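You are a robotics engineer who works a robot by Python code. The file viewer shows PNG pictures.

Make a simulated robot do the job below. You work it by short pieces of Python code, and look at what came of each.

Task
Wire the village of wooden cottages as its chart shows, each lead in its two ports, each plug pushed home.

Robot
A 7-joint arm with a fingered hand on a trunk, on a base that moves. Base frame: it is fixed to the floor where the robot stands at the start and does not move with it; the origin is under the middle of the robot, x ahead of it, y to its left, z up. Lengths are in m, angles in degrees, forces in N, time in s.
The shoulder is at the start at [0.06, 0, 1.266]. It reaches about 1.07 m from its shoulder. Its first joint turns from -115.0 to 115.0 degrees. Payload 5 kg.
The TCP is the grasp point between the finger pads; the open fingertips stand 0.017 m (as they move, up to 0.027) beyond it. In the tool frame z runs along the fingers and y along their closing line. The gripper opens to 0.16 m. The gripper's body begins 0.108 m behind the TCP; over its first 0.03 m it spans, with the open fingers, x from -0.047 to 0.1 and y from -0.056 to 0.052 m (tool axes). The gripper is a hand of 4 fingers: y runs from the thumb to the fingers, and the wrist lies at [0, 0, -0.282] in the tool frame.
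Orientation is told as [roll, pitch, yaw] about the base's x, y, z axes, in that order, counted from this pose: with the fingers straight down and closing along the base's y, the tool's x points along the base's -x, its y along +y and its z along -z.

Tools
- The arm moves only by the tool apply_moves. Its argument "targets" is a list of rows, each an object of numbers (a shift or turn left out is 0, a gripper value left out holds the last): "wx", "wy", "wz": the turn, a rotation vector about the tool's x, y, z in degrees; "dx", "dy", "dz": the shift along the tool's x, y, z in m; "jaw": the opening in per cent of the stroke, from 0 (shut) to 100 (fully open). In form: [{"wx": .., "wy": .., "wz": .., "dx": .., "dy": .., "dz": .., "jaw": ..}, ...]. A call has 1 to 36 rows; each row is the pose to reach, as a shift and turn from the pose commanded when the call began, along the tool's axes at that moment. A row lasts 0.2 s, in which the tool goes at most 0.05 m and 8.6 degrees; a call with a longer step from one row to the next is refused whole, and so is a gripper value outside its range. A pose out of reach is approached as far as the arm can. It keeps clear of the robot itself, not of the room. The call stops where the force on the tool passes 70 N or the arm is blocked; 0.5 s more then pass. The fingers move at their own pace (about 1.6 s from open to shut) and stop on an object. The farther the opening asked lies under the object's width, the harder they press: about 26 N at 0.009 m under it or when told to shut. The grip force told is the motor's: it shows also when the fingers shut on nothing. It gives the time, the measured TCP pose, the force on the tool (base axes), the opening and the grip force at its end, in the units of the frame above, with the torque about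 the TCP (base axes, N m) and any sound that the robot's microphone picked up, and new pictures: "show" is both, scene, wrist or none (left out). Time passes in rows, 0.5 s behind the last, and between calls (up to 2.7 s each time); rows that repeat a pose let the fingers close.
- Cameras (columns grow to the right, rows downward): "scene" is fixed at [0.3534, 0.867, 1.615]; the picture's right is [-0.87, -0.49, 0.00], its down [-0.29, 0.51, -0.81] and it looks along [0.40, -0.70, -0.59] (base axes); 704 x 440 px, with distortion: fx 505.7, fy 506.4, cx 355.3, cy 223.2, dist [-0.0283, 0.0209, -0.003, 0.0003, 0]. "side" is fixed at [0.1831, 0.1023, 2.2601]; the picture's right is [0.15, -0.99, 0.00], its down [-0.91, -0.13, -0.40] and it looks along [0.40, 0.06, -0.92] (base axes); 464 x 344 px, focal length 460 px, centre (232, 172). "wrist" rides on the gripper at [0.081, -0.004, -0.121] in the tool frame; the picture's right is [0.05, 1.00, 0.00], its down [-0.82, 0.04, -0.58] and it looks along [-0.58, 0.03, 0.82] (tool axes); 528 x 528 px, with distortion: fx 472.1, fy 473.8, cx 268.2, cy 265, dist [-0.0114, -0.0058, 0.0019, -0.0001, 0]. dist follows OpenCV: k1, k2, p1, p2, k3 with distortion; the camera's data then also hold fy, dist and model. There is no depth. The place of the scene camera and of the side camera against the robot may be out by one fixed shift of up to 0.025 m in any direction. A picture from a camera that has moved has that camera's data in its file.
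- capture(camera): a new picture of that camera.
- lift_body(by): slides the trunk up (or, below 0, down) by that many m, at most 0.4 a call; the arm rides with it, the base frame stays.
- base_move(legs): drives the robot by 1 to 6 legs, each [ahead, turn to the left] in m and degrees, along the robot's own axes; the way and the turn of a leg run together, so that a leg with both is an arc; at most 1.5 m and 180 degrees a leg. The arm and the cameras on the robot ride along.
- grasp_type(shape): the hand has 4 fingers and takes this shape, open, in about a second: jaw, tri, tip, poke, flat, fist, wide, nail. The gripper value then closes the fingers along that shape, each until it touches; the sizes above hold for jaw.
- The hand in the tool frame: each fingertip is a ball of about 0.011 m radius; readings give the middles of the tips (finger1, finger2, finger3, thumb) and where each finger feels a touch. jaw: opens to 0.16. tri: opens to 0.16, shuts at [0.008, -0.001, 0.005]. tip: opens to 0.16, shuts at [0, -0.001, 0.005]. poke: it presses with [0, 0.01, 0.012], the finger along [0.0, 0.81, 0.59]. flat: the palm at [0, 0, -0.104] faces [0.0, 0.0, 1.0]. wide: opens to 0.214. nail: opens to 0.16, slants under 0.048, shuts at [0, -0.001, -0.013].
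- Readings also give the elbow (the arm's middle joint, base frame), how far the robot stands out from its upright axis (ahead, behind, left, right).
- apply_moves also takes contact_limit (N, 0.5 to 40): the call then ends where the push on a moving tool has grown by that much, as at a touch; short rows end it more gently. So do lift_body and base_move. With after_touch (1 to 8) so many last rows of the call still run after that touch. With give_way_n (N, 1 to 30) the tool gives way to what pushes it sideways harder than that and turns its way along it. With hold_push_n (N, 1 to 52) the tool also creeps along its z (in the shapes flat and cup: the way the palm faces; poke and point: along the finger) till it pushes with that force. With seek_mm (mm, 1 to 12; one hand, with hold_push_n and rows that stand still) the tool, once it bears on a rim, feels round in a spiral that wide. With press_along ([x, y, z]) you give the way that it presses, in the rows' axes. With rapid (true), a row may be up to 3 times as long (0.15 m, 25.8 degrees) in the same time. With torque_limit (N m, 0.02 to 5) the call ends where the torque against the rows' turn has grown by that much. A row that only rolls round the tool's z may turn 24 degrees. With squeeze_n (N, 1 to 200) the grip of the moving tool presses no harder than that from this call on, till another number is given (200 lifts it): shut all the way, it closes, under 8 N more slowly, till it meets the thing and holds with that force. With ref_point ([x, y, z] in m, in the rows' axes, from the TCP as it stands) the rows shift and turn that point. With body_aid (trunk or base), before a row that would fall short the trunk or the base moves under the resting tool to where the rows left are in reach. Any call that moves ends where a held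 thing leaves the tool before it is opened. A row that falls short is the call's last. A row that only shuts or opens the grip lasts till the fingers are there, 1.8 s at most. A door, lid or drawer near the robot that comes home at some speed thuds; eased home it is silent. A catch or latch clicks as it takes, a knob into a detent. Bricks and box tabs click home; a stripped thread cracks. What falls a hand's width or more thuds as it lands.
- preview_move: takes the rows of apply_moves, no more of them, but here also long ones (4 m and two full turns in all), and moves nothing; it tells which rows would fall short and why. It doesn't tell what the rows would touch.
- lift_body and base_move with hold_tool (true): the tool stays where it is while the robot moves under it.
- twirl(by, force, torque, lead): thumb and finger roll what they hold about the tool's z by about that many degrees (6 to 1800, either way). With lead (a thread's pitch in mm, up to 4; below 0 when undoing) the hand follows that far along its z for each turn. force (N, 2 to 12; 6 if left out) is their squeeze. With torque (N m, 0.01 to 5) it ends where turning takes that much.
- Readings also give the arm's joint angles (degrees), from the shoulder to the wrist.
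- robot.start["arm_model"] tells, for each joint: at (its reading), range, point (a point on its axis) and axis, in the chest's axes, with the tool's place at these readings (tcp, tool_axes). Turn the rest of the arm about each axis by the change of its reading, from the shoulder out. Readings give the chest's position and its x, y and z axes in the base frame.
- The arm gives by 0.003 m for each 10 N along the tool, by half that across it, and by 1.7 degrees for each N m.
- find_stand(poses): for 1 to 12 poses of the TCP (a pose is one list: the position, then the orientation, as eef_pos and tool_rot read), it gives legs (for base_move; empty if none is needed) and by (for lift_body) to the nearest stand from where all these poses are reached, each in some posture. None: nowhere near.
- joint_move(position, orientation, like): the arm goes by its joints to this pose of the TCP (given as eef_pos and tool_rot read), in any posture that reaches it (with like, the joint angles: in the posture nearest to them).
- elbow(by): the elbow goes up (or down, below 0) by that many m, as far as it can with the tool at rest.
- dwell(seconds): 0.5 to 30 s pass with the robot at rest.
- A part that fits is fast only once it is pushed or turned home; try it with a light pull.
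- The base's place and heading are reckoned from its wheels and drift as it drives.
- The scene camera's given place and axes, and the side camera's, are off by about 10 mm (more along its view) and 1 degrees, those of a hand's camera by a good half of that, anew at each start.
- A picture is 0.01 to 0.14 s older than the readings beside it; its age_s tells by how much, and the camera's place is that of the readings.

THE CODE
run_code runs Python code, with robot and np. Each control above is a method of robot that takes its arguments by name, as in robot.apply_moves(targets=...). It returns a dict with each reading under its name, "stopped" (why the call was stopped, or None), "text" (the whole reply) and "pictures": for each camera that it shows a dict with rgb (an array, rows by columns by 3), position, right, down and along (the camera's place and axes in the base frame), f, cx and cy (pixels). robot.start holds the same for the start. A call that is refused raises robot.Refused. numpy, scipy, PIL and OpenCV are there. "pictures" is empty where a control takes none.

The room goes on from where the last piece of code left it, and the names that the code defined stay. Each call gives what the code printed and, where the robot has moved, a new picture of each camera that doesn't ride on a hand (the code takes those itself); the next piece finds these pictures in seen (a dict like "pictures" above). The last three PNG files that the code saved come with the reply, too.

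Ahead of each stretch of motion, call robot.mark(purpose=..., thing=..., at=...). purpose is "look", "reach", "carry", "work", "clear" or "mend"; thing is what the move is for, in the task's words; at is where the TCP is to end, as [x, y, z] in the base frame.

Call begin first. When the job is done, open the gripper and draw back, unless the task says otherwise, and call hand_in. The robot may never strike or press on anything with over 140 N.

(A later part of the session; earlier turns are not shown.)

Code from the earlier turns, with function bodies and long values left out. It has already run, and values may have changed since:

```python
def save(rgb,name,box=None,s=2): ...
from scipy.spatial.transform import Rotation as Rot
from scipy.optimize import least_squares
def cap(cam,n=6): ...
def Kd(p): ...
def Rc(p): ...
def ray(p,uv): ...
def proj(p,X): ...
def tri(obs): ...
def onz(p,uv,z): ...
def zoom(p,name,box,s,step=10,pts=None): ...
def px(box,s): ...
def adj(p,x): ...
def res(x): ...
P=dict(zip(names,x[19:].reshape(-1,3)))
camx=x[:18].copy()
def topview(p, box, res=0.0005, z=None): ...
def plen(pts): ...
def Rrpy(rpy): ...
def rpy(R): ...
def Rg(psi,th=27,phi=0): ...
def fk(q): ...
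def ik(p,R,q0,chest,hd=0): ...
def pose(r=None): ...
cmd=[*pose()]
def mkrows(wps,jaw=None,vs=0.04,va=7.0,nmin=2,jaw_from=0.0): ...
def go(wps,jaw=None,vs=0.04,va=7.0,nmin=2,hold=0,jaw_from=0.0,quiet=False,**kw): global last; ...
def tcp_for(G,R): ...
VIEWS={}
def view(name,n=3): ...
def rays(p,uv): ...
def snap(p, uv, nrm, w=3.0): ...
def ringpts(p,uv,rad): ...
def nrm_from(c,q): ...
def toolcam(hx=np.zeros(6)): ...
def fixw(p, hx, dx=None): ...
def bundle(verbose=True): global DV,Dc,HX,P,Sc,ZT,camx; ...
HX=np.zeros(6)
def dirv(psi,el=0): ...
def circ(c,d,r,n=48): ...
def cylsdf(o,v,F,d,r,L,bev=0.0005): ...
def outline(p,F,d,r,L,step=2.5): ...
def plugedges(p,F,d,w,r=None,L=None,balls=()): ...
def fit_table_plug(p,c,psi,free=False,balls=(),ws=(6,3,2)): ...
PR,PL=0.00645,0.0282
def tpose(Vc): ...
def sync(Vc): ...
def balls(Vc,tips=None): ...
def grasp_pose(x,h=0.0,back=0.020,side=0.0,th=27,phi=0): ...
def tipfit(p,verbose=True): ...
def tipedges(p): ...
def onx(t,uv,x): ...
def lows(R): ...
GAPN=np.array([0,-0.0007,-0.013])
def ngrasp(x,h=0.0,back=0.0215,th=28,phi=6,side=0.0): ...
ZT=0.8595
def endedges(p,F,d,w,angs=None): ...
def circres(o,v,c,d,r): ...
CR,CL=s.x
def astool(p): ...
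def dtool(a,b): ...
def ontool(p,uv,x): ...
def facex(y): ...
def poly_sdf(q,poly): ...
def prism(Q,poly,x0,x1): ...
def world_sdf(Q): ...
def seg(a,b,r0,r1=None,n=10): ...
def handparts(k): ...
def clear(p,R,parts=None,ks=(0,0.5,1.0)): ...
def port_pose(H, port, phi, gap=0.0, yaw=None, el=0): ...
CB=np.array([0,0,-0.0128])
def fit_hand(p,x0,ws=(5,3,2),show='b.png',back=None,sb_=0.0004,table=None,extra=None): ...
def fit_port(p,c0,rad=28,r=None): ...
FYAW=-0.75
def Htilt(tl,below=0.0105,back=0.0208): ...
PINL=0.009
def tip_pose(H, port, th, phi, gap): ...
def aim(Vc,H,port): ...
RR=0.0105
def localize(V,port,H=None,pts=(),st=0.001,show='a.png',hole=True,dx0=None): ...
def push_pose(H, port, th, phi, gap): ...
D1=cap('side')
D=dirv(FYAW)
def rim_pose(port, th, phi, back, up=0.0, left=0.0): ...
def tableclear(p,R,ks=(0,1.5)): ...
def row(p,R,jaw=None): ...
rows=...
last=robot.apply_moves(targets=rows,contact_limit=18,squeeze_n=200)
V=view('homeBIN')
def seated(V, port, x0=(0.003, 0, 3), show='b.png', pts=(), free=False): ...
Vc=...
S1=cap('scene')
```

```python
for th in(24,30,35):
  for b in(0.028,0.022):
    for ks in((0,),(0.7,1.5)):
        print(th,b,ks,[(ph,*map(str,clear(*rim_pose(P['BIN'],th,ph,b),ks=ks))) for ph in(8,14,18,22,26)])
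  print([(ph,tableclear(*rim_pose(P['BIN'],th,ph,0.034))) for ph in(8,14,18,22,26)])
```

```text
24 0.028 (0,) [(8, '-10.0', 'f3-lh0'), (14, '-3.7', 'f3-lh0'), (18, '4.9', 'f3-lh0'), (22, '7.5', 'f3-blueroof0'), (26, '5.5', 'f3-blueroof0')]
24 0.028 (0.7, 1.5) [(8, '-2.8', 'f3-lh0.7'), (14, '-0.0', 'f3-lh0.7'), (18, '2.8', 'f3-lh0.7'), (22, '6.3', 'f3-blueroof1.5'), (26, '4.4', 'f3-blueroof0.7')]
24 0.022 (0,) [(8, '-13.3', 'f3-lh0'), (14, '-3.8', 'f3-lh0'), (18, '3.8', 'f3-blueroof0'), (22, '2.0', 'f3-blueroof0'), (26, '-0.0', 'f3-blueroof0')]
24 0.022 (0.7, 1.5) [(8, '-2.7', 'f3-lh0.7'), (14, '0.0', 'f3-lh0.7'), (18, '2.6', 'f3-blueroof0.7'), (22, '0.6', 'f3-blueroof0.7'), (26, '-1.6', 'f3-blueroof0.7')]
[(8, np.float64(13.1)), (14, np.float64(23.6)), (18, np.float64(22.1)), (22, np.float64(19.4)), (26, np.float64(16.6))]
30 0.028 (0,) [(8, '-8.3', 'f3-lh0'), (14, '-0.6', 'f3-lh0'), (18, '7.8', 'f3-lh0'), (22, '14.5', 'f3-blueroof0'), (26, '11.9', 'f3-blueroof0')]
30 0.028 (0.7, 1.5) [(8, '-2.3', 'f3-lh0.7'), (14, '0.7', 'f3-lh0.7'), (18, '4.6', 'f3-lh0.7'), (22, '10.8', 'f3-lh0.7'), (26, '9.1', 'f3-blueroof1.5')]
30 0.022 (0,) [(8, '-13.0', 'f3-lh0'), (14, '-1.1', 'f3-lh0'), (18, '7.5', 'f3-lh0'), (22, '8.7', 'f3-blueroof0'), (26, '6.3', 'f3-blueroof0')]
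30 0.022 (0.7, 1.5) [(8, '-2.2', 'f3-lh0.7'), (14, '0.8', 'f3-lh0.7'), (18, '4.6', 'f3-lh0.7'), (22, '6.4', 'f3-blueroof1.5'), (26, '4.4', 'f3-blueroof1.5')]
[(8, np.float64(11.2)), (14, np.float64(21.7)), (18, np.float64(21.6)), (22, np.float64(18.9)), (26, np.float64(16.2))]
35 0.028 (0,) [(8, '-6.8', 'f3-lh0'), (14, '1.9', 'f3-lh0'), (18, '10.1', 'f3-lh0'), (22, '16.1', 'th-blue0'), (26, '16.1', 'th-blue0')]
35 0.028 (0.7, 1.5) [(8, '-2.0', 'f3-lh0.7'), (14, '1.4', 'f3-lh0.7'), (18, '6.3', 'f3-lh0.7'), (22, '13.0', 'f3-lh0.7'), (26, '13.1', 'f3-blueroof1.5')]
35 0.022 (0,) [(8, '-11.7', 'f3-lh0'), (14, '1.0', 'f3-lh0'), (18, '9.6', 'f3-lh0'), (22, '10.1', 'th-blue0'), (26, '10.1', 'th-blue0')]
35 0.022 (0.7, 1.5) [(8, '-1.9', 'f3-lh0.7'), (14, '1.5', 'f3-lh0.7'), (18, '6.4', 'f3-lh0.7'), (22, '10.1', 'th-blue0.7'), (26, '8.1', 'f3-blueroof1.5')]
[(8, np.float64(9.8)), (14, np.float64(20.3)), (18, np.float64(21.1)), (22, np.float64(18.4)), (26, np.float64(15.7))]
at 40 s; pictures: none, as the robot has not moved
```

```python
sync(Vc); cmd[0]=cmd[0]+D*0.0004
tp,Rp=rim_pose(P['BIN'],31,22,0.0275,-0.0024,0.0003)
robot.mark(purpose='mend',thing='yellow lead plug in blue cottage IN',at=list(map(float,tp)))
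q1=rim_pose(P['BIN'],26,22,0.0305,-0.001,0.0005)
last=robot.apply_moves(targets=[row(*q1,jaw=10),row(tp,Rp,jaw=10)]); print(last['text'])
V=view('eqBIN'); seated(V,P['BIN'],(0.004,-2,5),show=None,free=True); Vc,xs=seated(V,P['BIN'],(0.004,-2,5))
```

```text
time_s: 40.6
eef_pos: [0.8492, -0.1054, 0.8882]
tool_rot: [25.1, -28.3, -13.5]
wrist_force: [-0.7, 0.0, -0.6]
wrist_torque: [0.02, 0.01, 0.02]
opening: 0.0156
finger_force: 0.1
shape: nail
fingertips: [[0.0296, 0.1246, -0.0139], [-0.0008, 0.018, -0.0117], [-0.0296, 0.1251, -0.0151], [-0.0002, -0.0217, -0.0139]]
joint angles: [41.0, 78.0, 44.8, 68.7, -32.7, 26.1, -102.8]
elbow: [0.3675, -0.2284, 1.319]
joints allow a turn about the tool's z of: [340.0, -80.0]
trunk travel left (down, up): [-0.875, 0.115]
robot x, y, heading: [0.0, -0.0023, -0.2]
stands out: [0.886, 0.302, 0.345, 0.345]
chest position: [-0.0006, -0.0005, 1.2668]
chest axes: [[1.0, 0.0002, -0.0003], [-0.0002, 1.0, 0.0], [0.0003, 0.0, 1.0]]
view shift mm [-0.21  1.06 -1.52] [-0.  0. -0.] n 29 rms 0.1 []
view shift mm [-0.21  1.06 -1.52] [-0.  0. -0.] n 29 rms 0.1 []
pin in mm 2.12 yaw -3.3 elev 5.2 off [-0.35  0.44] n 58 11 rms 0.43 pads at [-26.8   1.4  -2.1]
view shift mm [-0.21  1.06 -1.52] [-0.  0. -0.] n 29 rms 0.1 []
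view shift mm [-0.21  1.06 -1.52] [-0.  0. -0.] n 29 rms 0.1 []
pin in mm 3.99 yaw -3.4 elev 6.0 off [-0.  0.] n 60 11 rms 0.63 pads at [-26.8   1.4  -2.1]
at 41 s; pictures: scene, side, b.png
```

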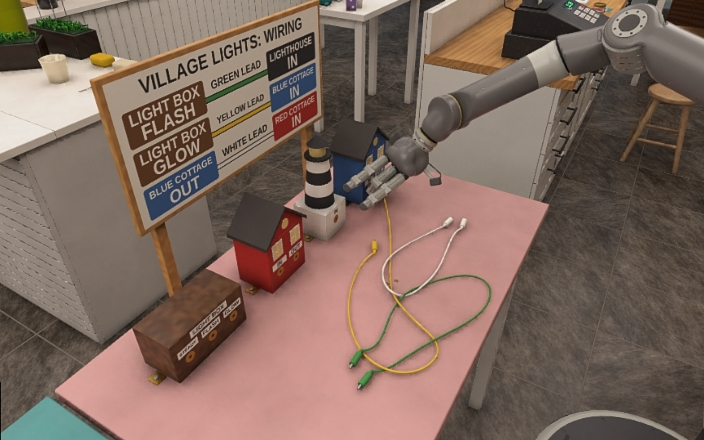

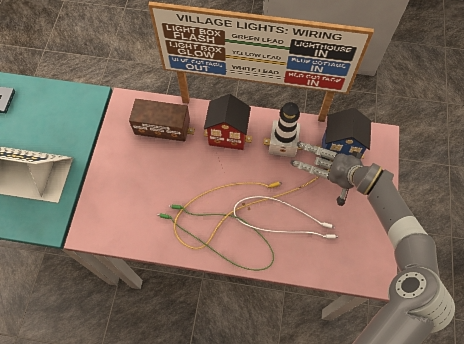

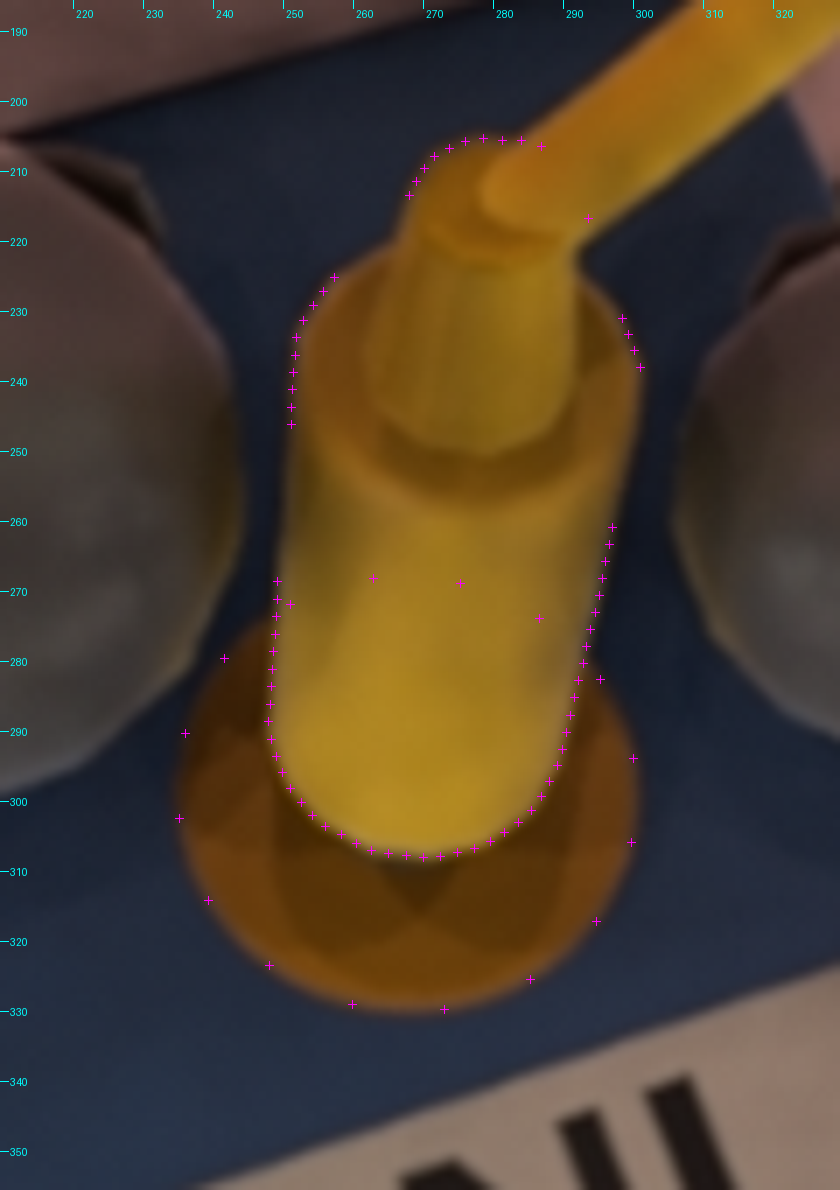

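```python
sync(Vc)
r0=row(cmd[0]+[0,0.0002,-0.0006],cmd[1],jaw=0)
last=robot.apply_moves(targets=[r0,r0,r0],squeeze_n=200); print(last['text'])
V=view('eqBIN2'); print(tipfit(V)); Vc,xs=seated(V,P['BIN'],xs[:3])
```

```text
time_s: 42.3
eef_pos: [0.8491, -0.1045, 0.887]
tool_rot: [25.1, -28.3, -13.4]
wrist_force: [1.8, 1.0, 0.9]
mean force: [2.13, 1.09, 0.27]
wrist_torque: [0.0, 0.0, 0.02]
opening: 0.0075
finger_force: 26.2
shape: nail
fingertips: [[0.0292, 0.1071, -0.0008], [0.0005, 0.0125, -0.0129], [-0.0295, 0.101, 0.0009], [0.0002, -0.0154, -0.0147]]
touch: [-, [-0.0001, 0.0061, -0.0131], -, [0.0006, -0.0066, -0.0149]]
joint angles: [41.0, 78.2, 44.9, 68.5, -32.8, 26.2, -103.0]
elbow: [0.3666, -0.2304, 1.3195]
joints allow a turn about the tool's z of: [340.0, -80.0]
trunk travel left (down, up): [-0.875, 0.115]
robot x, y, heading: [0.0, -0.0023, -0.2]
stands out: [0.893, 0.302, 0.345, 0.345]
chest position: [-0.0007, -0.0004, 1.2668]
chest axes: [[1.0, 0.0001, -0.0002], [-0.0001, 1.0, 0.0], [0.0002, 0.0, 1.0]]
[[-0.0004 -0.0166 -0.0147]
 [ 0.001   0.015  -0.0129]]
view shift mm [-0.82  0.7  -1.08] [-0. -0.  0.] n 26 rms 0.1 []
view shift mm [-0.82  0.7  -1.08] [-0. -0.  0.] n 26 rms 0.1 []
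pin in mm 4.32 yaw -2.8 elev 5.7 off [-0.  0.] n 31 11 rms 0.59 pads at [-27.3   1.5  -3. ]
at 42 s; pictures: scene, side, b.png
```

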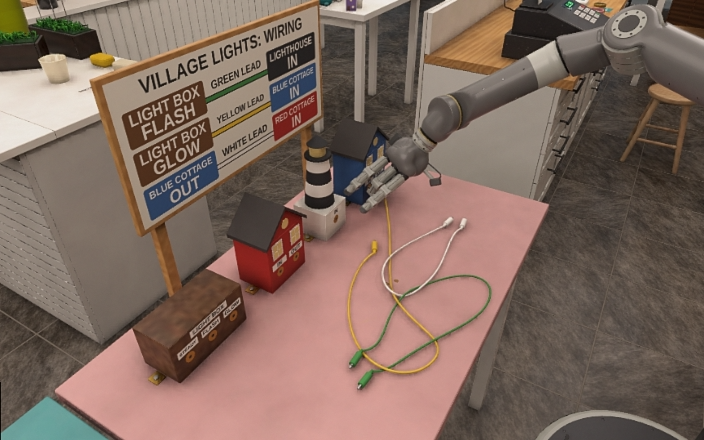

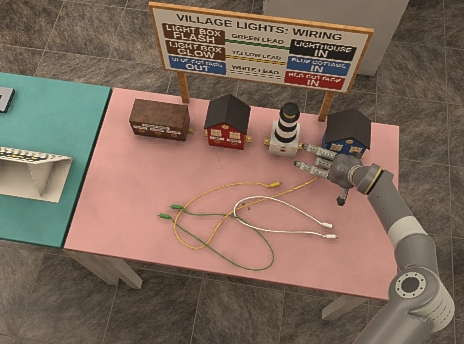

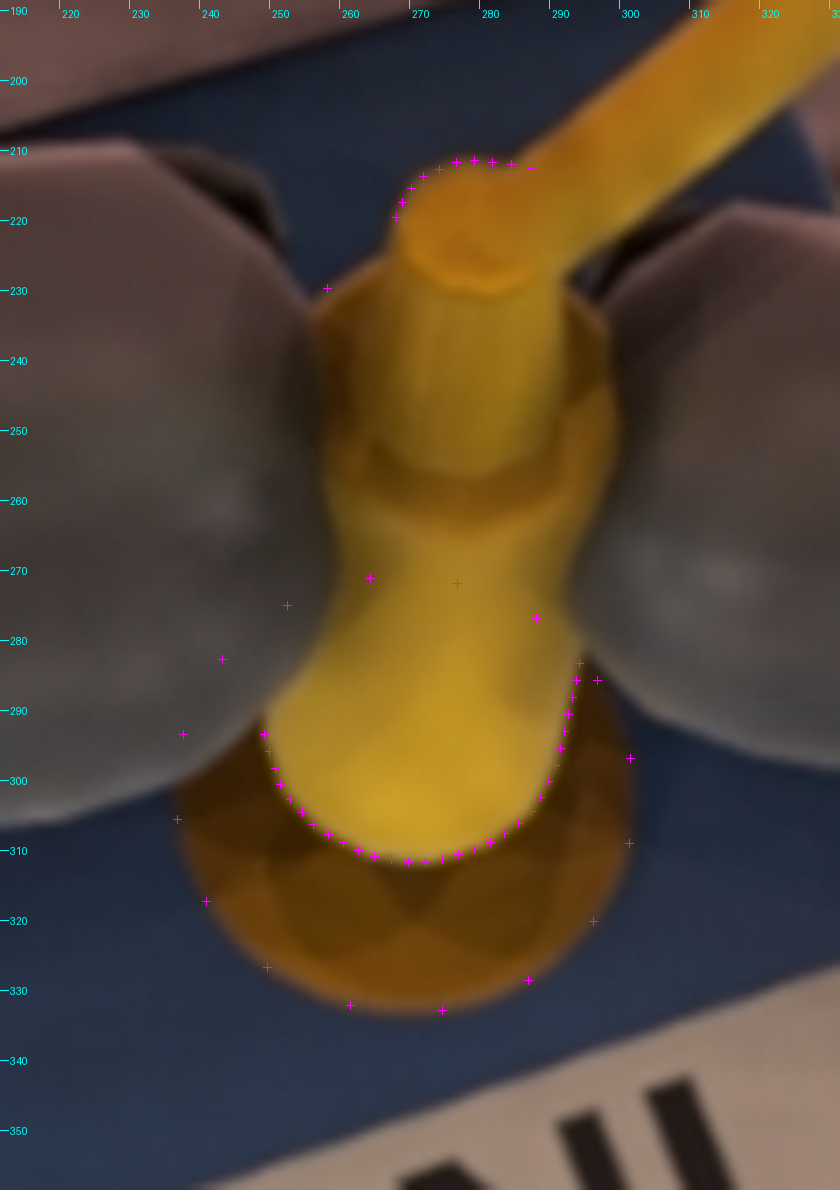

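```python
sync(Vc); T=P['BIN']+D*xs[0]; d=dirv(FYAW+xs[1],xs[2]); a=np.cross(d,D); rv=a/np.linalg.norm(a)*np.arcsin(np.linalg.norm(a))*0.93
def about(k,push): Rk=Rot.from_rotvec(rv*k).as_matrix(); return T+Rk@(cmd[0]-T)+D*push,Rk@cmd[1]
ps=[about(0.5,0.0004),about(1,0.001)]+[about(1,s) for s in np.arange(0.0025,0.0116,0.0015)]
print(clear(*about(1,0.006),ks=(1,1.5)))
robot.mark(purpose='work',thing='push yellow lead plug home in blue cottage IN',at=list(map(float,about(1,0.005)[0])))
last=robot.apply_moves(targets=[row(*q) for q in ps],contact_limit=20); print(last['text'])
V=view('homeBIN2'); Vc,xs=seated(V,P['BIN'],(0.008,0,0))
```

```text
(np.float64(1.8), 'f3-blueroof1')
time_s: 44.5
eef_pos: [0.8542, -0.107, 0.8881]
tool_rot: [23.9, -23.3, -10.4]
wrist_force: [-10.9, -0.2, -0.8]
wrist_torque: [0.0, -0.13, -0.03]
opening: 0.0079
finger_force: 25.7
shape: nail
fingertips: [[0.03, 0.0957, 0.0048], [0.0005, 0.0125, -0.0129], [-0.0297, 0.0937, 0.0038], [0.0002, -0.0154, -0.0147]]
touch: [-, [-0.0004, 0.0054, -0.0132], -, [-0.0001, -0.0066, -0.0149]]
joint angles: [37.5, 80.0, 44.9, 59.2, -34.2, 39.2, -108.7]
elbow: [0.3835, -0.2114, 1.3064]
joints allow a turn about the tool's z of: [330.0, -70.0]
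trunk travel left (down, up): [-0.875, 0.115]
robot x, y, heading: [0.0, -0.0023, -0.2]
stands out: [0.899, 0.302, 0.345, 0.345]
chest position: [-0.0004, 0.0004, 1.2664]
chest axes: [[1.0, 0.0, 0.0007], [0.0, 1.0, 0.0001], [-0.0007, -0.0001, 1.0]]
heard: snap
view shift mm [-0.37  0.36 -0.63] [-0. -0. -0.] n 20 rms 0.1 []
view shift mm [-0.37  0.36 -0.63] [-0. -0. -0.] n 20 rms 0.1 []
pin in mm 8.92 yaw -0.2 elev -1.0 off [-0. -0.] n 30 10 rms 0.59 pads at [-20.1   0.7  -0.5]
at 45 s; pictures: scene, side, b.png
```

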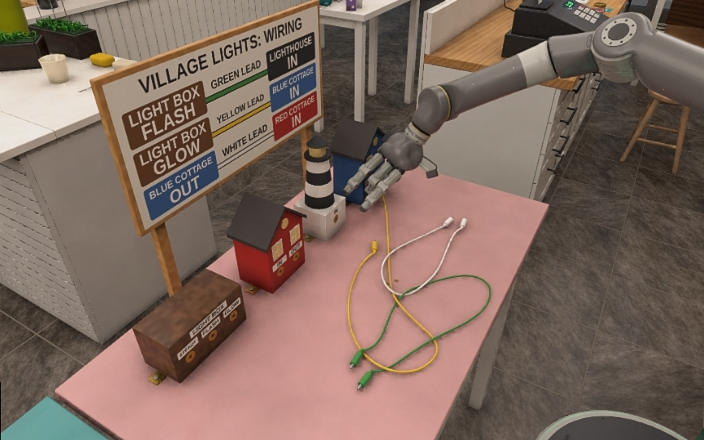

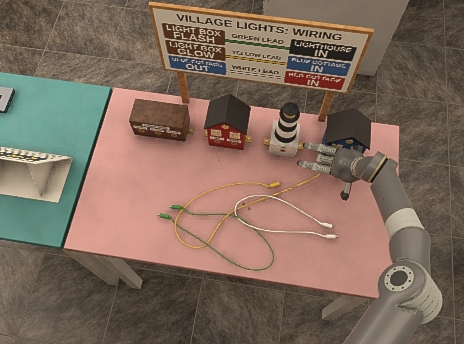

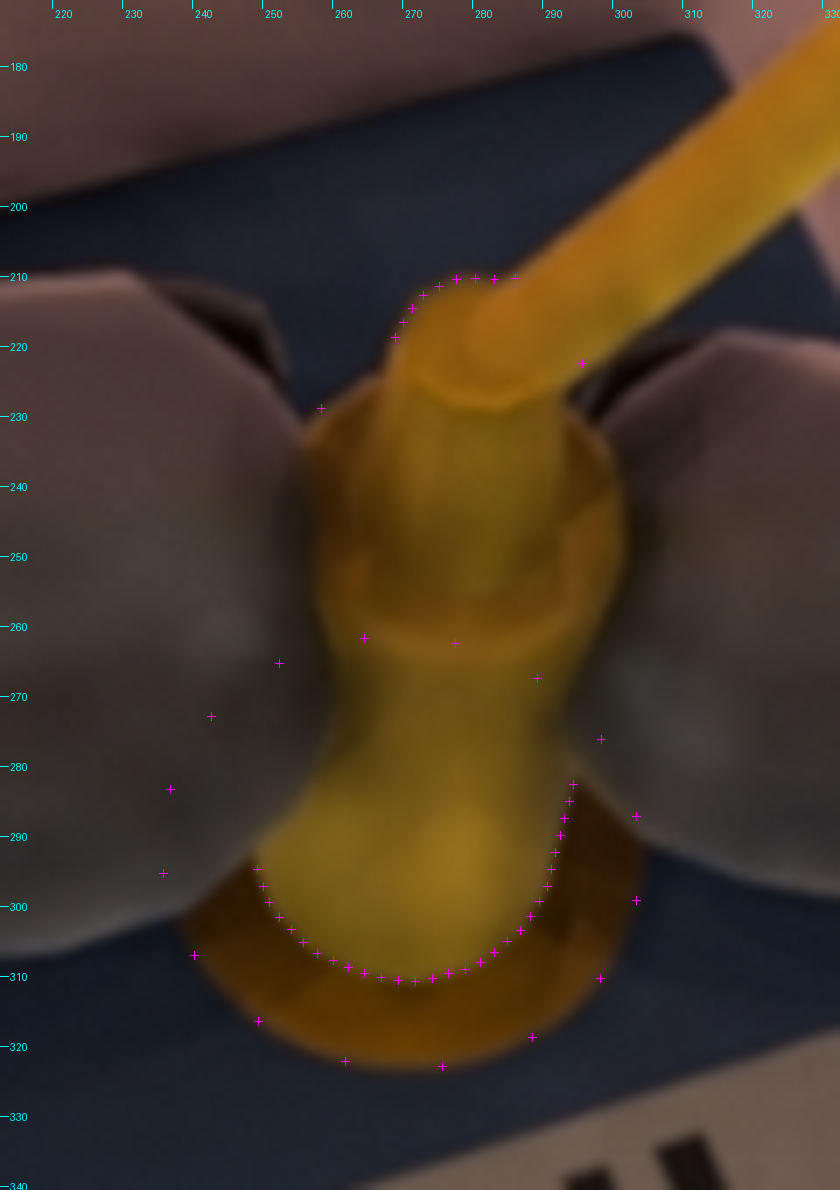

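```python
sync(Vc); p0,R0_=cmd
robot.mark(purpose='work',thing='light pull on the yellow lead plug',at=list(map(float,p0)))
r0=row(p0-D*0.0046,R0_)
last=robot.apply_moves(targets=[row(p0-D*0.003,R0_),r0,r0,r0]); print(last['text'])
V=view('pullBIN'); Vc,xs=seated(V,P['BIN'],(0.009,0,0),show=None)
def tops():
    global S1,D1
    S1=adj(cap('scene'),camx[:6]); D1=adj(cap('side'),camx[6:12])
    topview(S1,(0.44,0.92,-0.22,0.58),0.0005,ZT+0.005).save('a.png'); topview(D1,(0.44,0.92,-0.22,0.58),0.0005,ZT+0.005).save('b.png')
tops()
```

```text
time_s: 45.4
eef_pos: [0.8537, -0.1071, 0.8884]
tool_rot: [23.9, -23.4, -10.5]
wrist_force: [-2.1, 0.2, -2.0]
mean force: [-1.69, 0.53, -1.74]
wrist_torque: [-0.01, -0.03, 0.0]
opening: 0.0072
finger_force: 25.7
shape: nail
fingertips: [[0.03, 0.0957, 0.0048], [0.0005, 0.0125, -0.0129], [-0.0297, 0.0937, 0.0038], [0.0002, -0.0154, -0.0147]]
touch: [-, [0.0, 0.0061, -0.0127], -, [0.0005, -0.0069, -0.0145]]
joint angles: [37.8, 79.7, 44.9, 60.0, -34.1, 38.7, -108.4]
elbow: [0.3801, -0.2143, 1.3065]
joints allow a turn about the tool's z of: [330.0, -70.0]
trunk travel left (down, up): [-0.875, 0.115]
robot x, y, heading: [0.0001, -0.0023, -0.2]
stands out: [0.898, 0.302, 0.345, 0.345]
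chest position: [0.0001, 0.0004, 1.2658]
chest axes: [[1.0, 0.0, -0.0001], [0.0, 1.0, 0.0001], [0.0001, -0.0001, 1.0]]
view shift mm [-0.65  0.76 -1.32] [-0. -0.  0.] n 20 rms 0.07 []
view shift mm [-0.65  0.76 -1.32] [-0. -0.  0.] n 20 rms 0.07 []
pin in mm 8.99 yaw -0.2 elev -0.9 off [-0. -0.] n 30 10 rms 0.56 pads at [-20.7   0.9  -0.1]
at 45 s; pictures: scene, side, a.png, b.png
```

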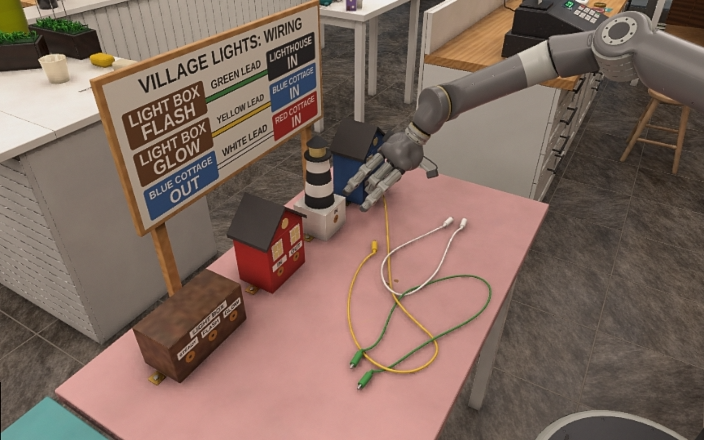

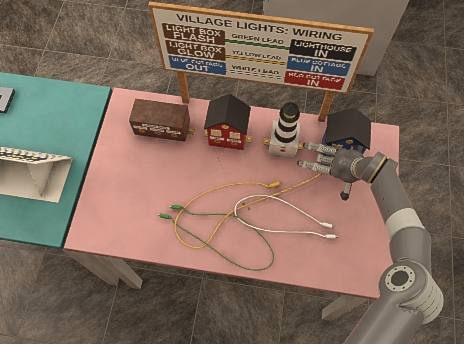

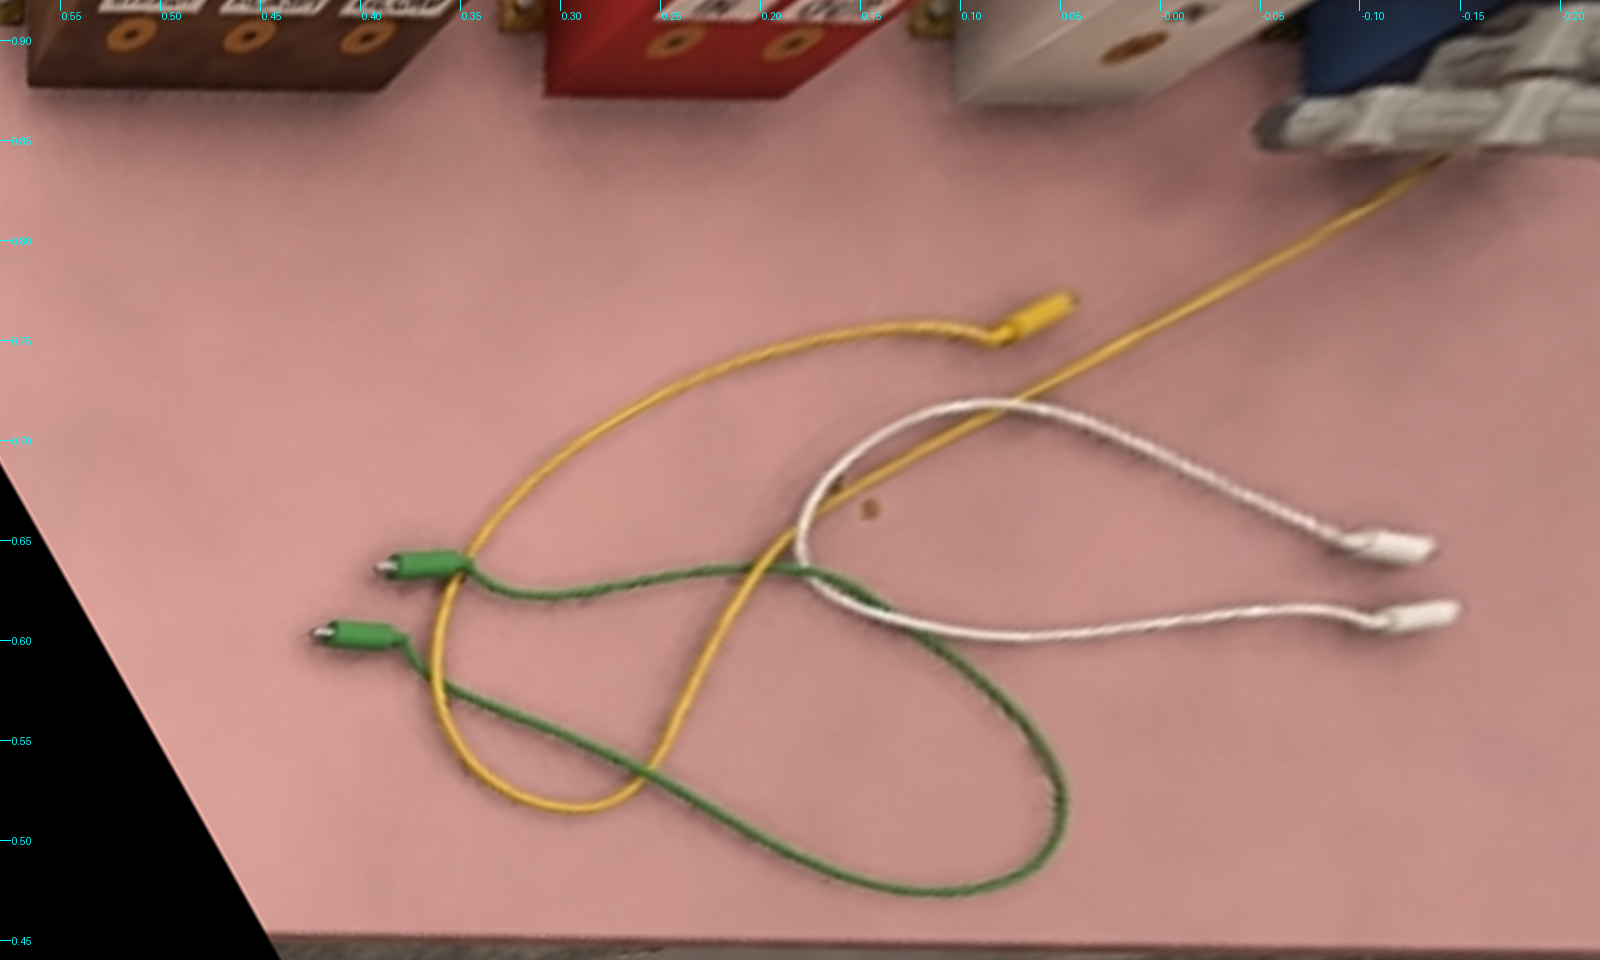

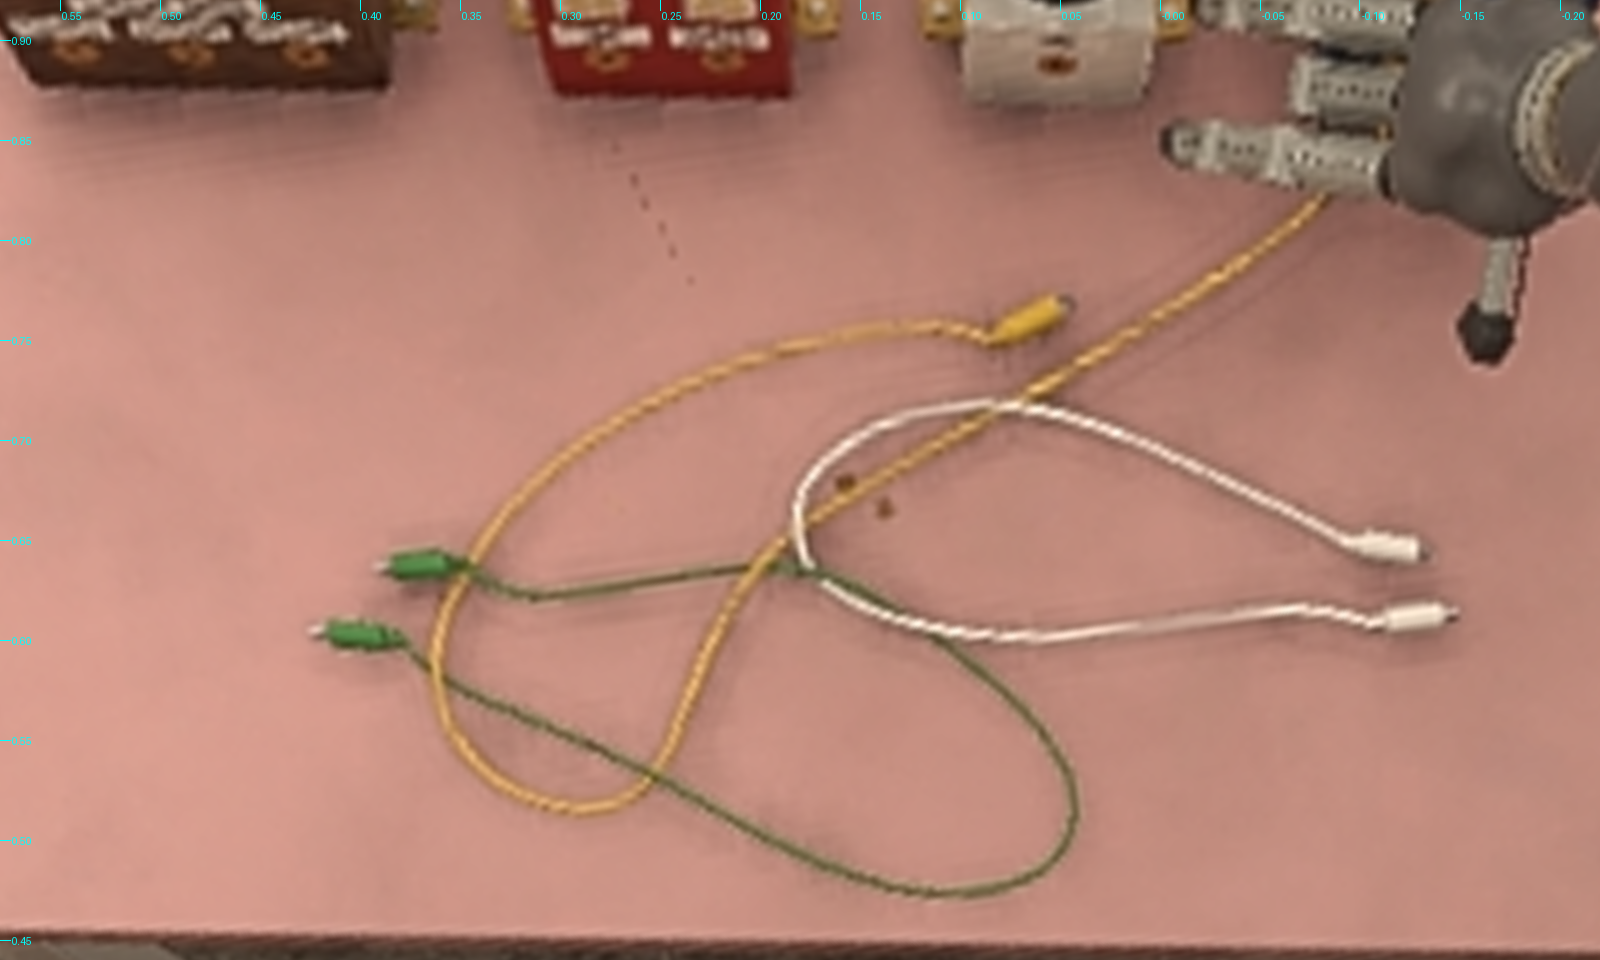

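```python
sync(Vc); p0,R0_=cmd
r0=row(p0-D*0.0027,R0_)
last=robot.apply_moves(targets=[r0,r0,r0]); print(last['mean force'],last['eef_pos'],last['opening'],last.get('heard'))
V=view('pullBIN2'); Vc,xs=seated(V,P['BIN'],(0.009,0,0),show=None)
def pathclear(wps,ks=(0,1.5),parts=None):
    out=[]
    for r_ in mkrows(wps,vs=0.01,va=3):
        p=cmd[0]+cmd[1]@np.array([r_['dx'],r_['dy'],r_['dz']]); R=cmd[1]@Rot.from_rotvec([r_['wx'],r_['wy'],r_['wz']],degrees=True).as_matrix()
        out.append((float(clear(p,R,parts,ks)[0]),clear(p,R,parts,ks)[1],float(tableclear(p,R,ks))))
    return min(out),min(o[2] for o in out),out[-1]
sync(Vc); cmd[0]=cmd[0]-D*0.0015
xA=np.array([0.7612,0.0635,-59.0,PR,PL]); xa=xA.copy()
def ngrasp(x,h=0.0,back=0.0215,th=28,phi=6,side=0.0,dyaw=0):
    d=dirv(x[2]); R=Rg(x[2]+dyaw,th,phi); low=min(v for k,v in lows(R).items() if k!='f1')-0.0012
    z=ZT-low; c=np.array([x[0],x[1],ZT+PR])+d*(PL/2-back)+side*np.cross([0,0,1],d)
    g=R@GAPN; up=Rot.from_rotvec(dirv(x[2]+dyaw)*np.radians(phi)).apply([0,0,1.]); k=(z+g[2]-c[2])/up[2]
    return c+up*k-g+[0,0,h],R
for dy in(0,5,8,11): print(dy,[clear(*ngrasp(xA,dyaw=dy),ks=(k,)) for k in(0,0.7,1.5)])
p0,R0_=cmd; tp,Ry=ngrasp(xA,0.04,dyaw=8)
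out=[(p0-D*0.009+[0,-0.001,0.004],R0_),(p0-D*0.035+[0,-0.003,0.03],R0_)]
wps=out+[(0.5*(out[-1][0]+tp)+[-0.012,-0.01,0.02],Rg(-26,27,13)),(tp,Ry)]
print(pathclear(wps)); print(robot.preview_move(targets=mkrows(wps,vs=0.03))['text'])
for th,ph in((24,40),(24,45),(24,50)):
    print(ph,clear(*port_pose(Htilt(th),P['GLOW'],ph,0.006),ks=(0,1.5)),tableclear(*port_pose(Htilt(th),P['GLOW'],ph,0.006)),[(t_,clear(*rim_pose(P['GLOW'],t_,ph,0.021),ks=(0,1.5)),tableclear(*rim_pose(P['GLOW'],t_,ph,0.021))) for t_ in(24,35,42)])
```

```text
[3.97, -0.29, -1.91] [0.854, -0.1064, 0.8905] 0.0071 None
view shift mm [-0.74  0.77 -1.39] [-0. -0.  0.] n 21 rms 0.07 []
view shift mm [-0.74  0.77 -1.39] [-0. -0.  0.] n 21 rms 0.07 []
pin in mm 8.87 yaw -0.2 elev -1.3 off [-0. -0.] n 31 10 rms 0.5 pads at [-21.3   0.9   0.3]
0 [(np.float64(-0.4), 'f3-lh0'), (np.float64(-5.9), 'f3-lh0.7'), (np.float64(3.5), 'f3-lh1.5')]
5 [(np.float64(9.8), 'f3-lh0'), (np.float64(2.3), 'f3-lh0.7'), (np.float64(5.6), 'f3-lh1.5')]
8 [(np.float64(15.9), 'f3-lh0'), (np.float64(8.1), 'f3-lh0.7'), (np.float64(7.7), 'f3-lh1.5')]
11 [(np.float64(22.1), 'f3-lh0'), (np.float64(14.0), 'f3-lh0.7'), (np.float64(11.0), 'f3-lh1.5')]
((5.6, 'f3-blueroof1.5', 20.4), 20.4, (7.7, 'f3-lh1.5', 24.5))
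every row is in reach
fingertips at the last pose, as now bent (base frame): [[0.823, 0.145, 0.897], [0.768, 0.077, 0.917], [0.853, 0.102, 0.925], [0.745, 0.06, 0.917]]
40 (np.float64(3.5), 'f3-box1.5') 15.5 [(24, (np.float64(-4.9), 'f3-box1.5'), np.float64(7.4)), (35, (np.float64(0.2), 'f3-box1.5'), np.float64(6.6)), (42, (np.float64(3.5), 'f3-box1.5'), np.float64(5.9))]
45 (np.float64(9.3), 'f3-box1.5') 11.8 [(24, (np.float64(1.5), 'f3-box1.5'), np.float64(4.3)), (35, (np.float64(6.2), 'f3-box1.5'), np.float64(3.5)), (42, (np.float64(8.9), 'f2-box0'), np.float64(2.9))]
50 (np.float64(14.1), 'th-box0') 8.2 [(24, (np.float64(7.4), 'f3-box1.5'), np.float64(1.4)), (35, (np.float64(8.8), 'th-box0'), np.float64(-0.0)), (42, (np.float64(8.9), 'f2-box0'), np.float64(-2.3))]
at 47 s; pictures: scene, side
```

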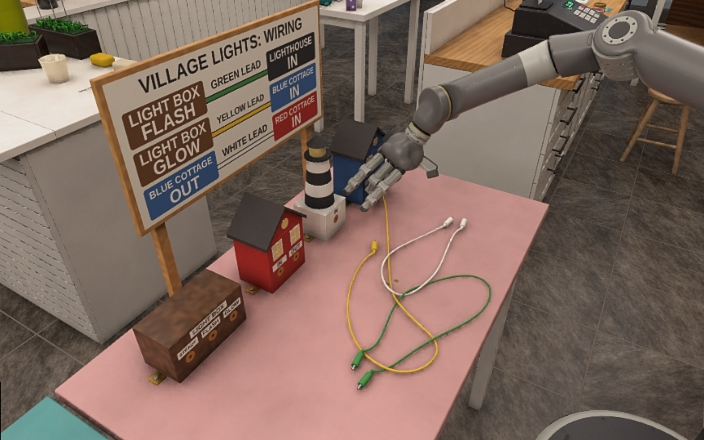

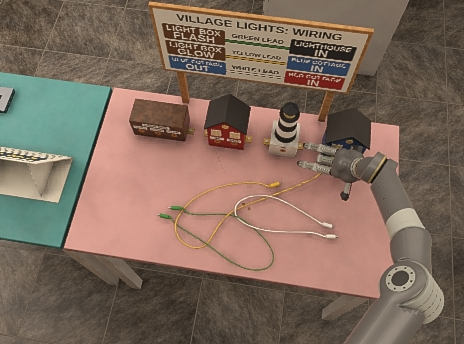

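```python
def leave(wps,jaw_open=16,jaw_end=10,relax=0.0016,vs=0.03,va=7,nopen=5):
    global last
    r0=row(cmd[0]+D*relax,cmd[1],jaw=jaw_open); rows=mkrows(wps,vs=vs,va=va)
    for i,r_ in enumerate(rows): r_['jaw']=jaw_open if i<nopen else jaw_end
    last=robot.apply_moves(targets=[r0,r0]+rows); cmd[:]=wps[-1]; print(last['text'])
robot.mark(purpose='reach',thing='second yellow lead plug',at=list(map(float,ngrasp(xA,dyaw=8)[0])))
leave(wps)
V=view('preYA'); Vc=fixw(V,HX); xA,eA=fit_table_plug(Vc,xA[:2],xA[2],ws=(10,6,3,2)); print(tipfit(V))
zoom(V,'a.png',(0,0,528,528),3,20,eA)
topview(Vc,(0.68,0.82,-0.02,0.16),0.00015,ZT+0.004).save('b.png')
```

```text
time_s: 50.3
eef_pos: [0.7604, 0.0647, 0.9044]
tool_rot: [6.5, -27.6, -54.5]
wrist_force: [-0.7, -0.8, 0.4]
wrist_torque: [0.05, -0.03, -0.01]
opening: 0.0166
finger_force: 0.1
shape: nail
fingertips: [[0.0294, 0.1251, -0.0151], [-0.0001, 0.0179, -0.0121], [-0.03, 0.1253, -0.0153], [0.0, -0.021, -0.0142]]
joint angles: [-28.4, 59.8, -20.8, 84.9, -23.8, 27.0, -9.2]
elbow: [0.3789, 0.1579, 1.4284]
joints allow a turn about the tool's z of: [250.0, -190.0]
trunk travel left (down, up): [-0.875, 0.115]
robot x, y, heading: [0.0, -0.0023, -0.2]
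stands out: [0.886, 0.302, 0.345, 0.345]
chest position: [0.0002, -0.0009, 1.2675]
chest axes: [[1.0, 0.0, -0.0002], [0.0, 1.0, 0.0002], [0.0002, -0.0002, 1.0]]
plug [  0.7595   0.0641 -64.3212   0.0064   0.0282] rms mm 0.11055190667842463 79
[[ 0.0003 -0.0212 -0.0142]
 [ 0.0004  0.0195 -0.0121]]
at 50 s; pictures: scene, side, a.png, b.png
```

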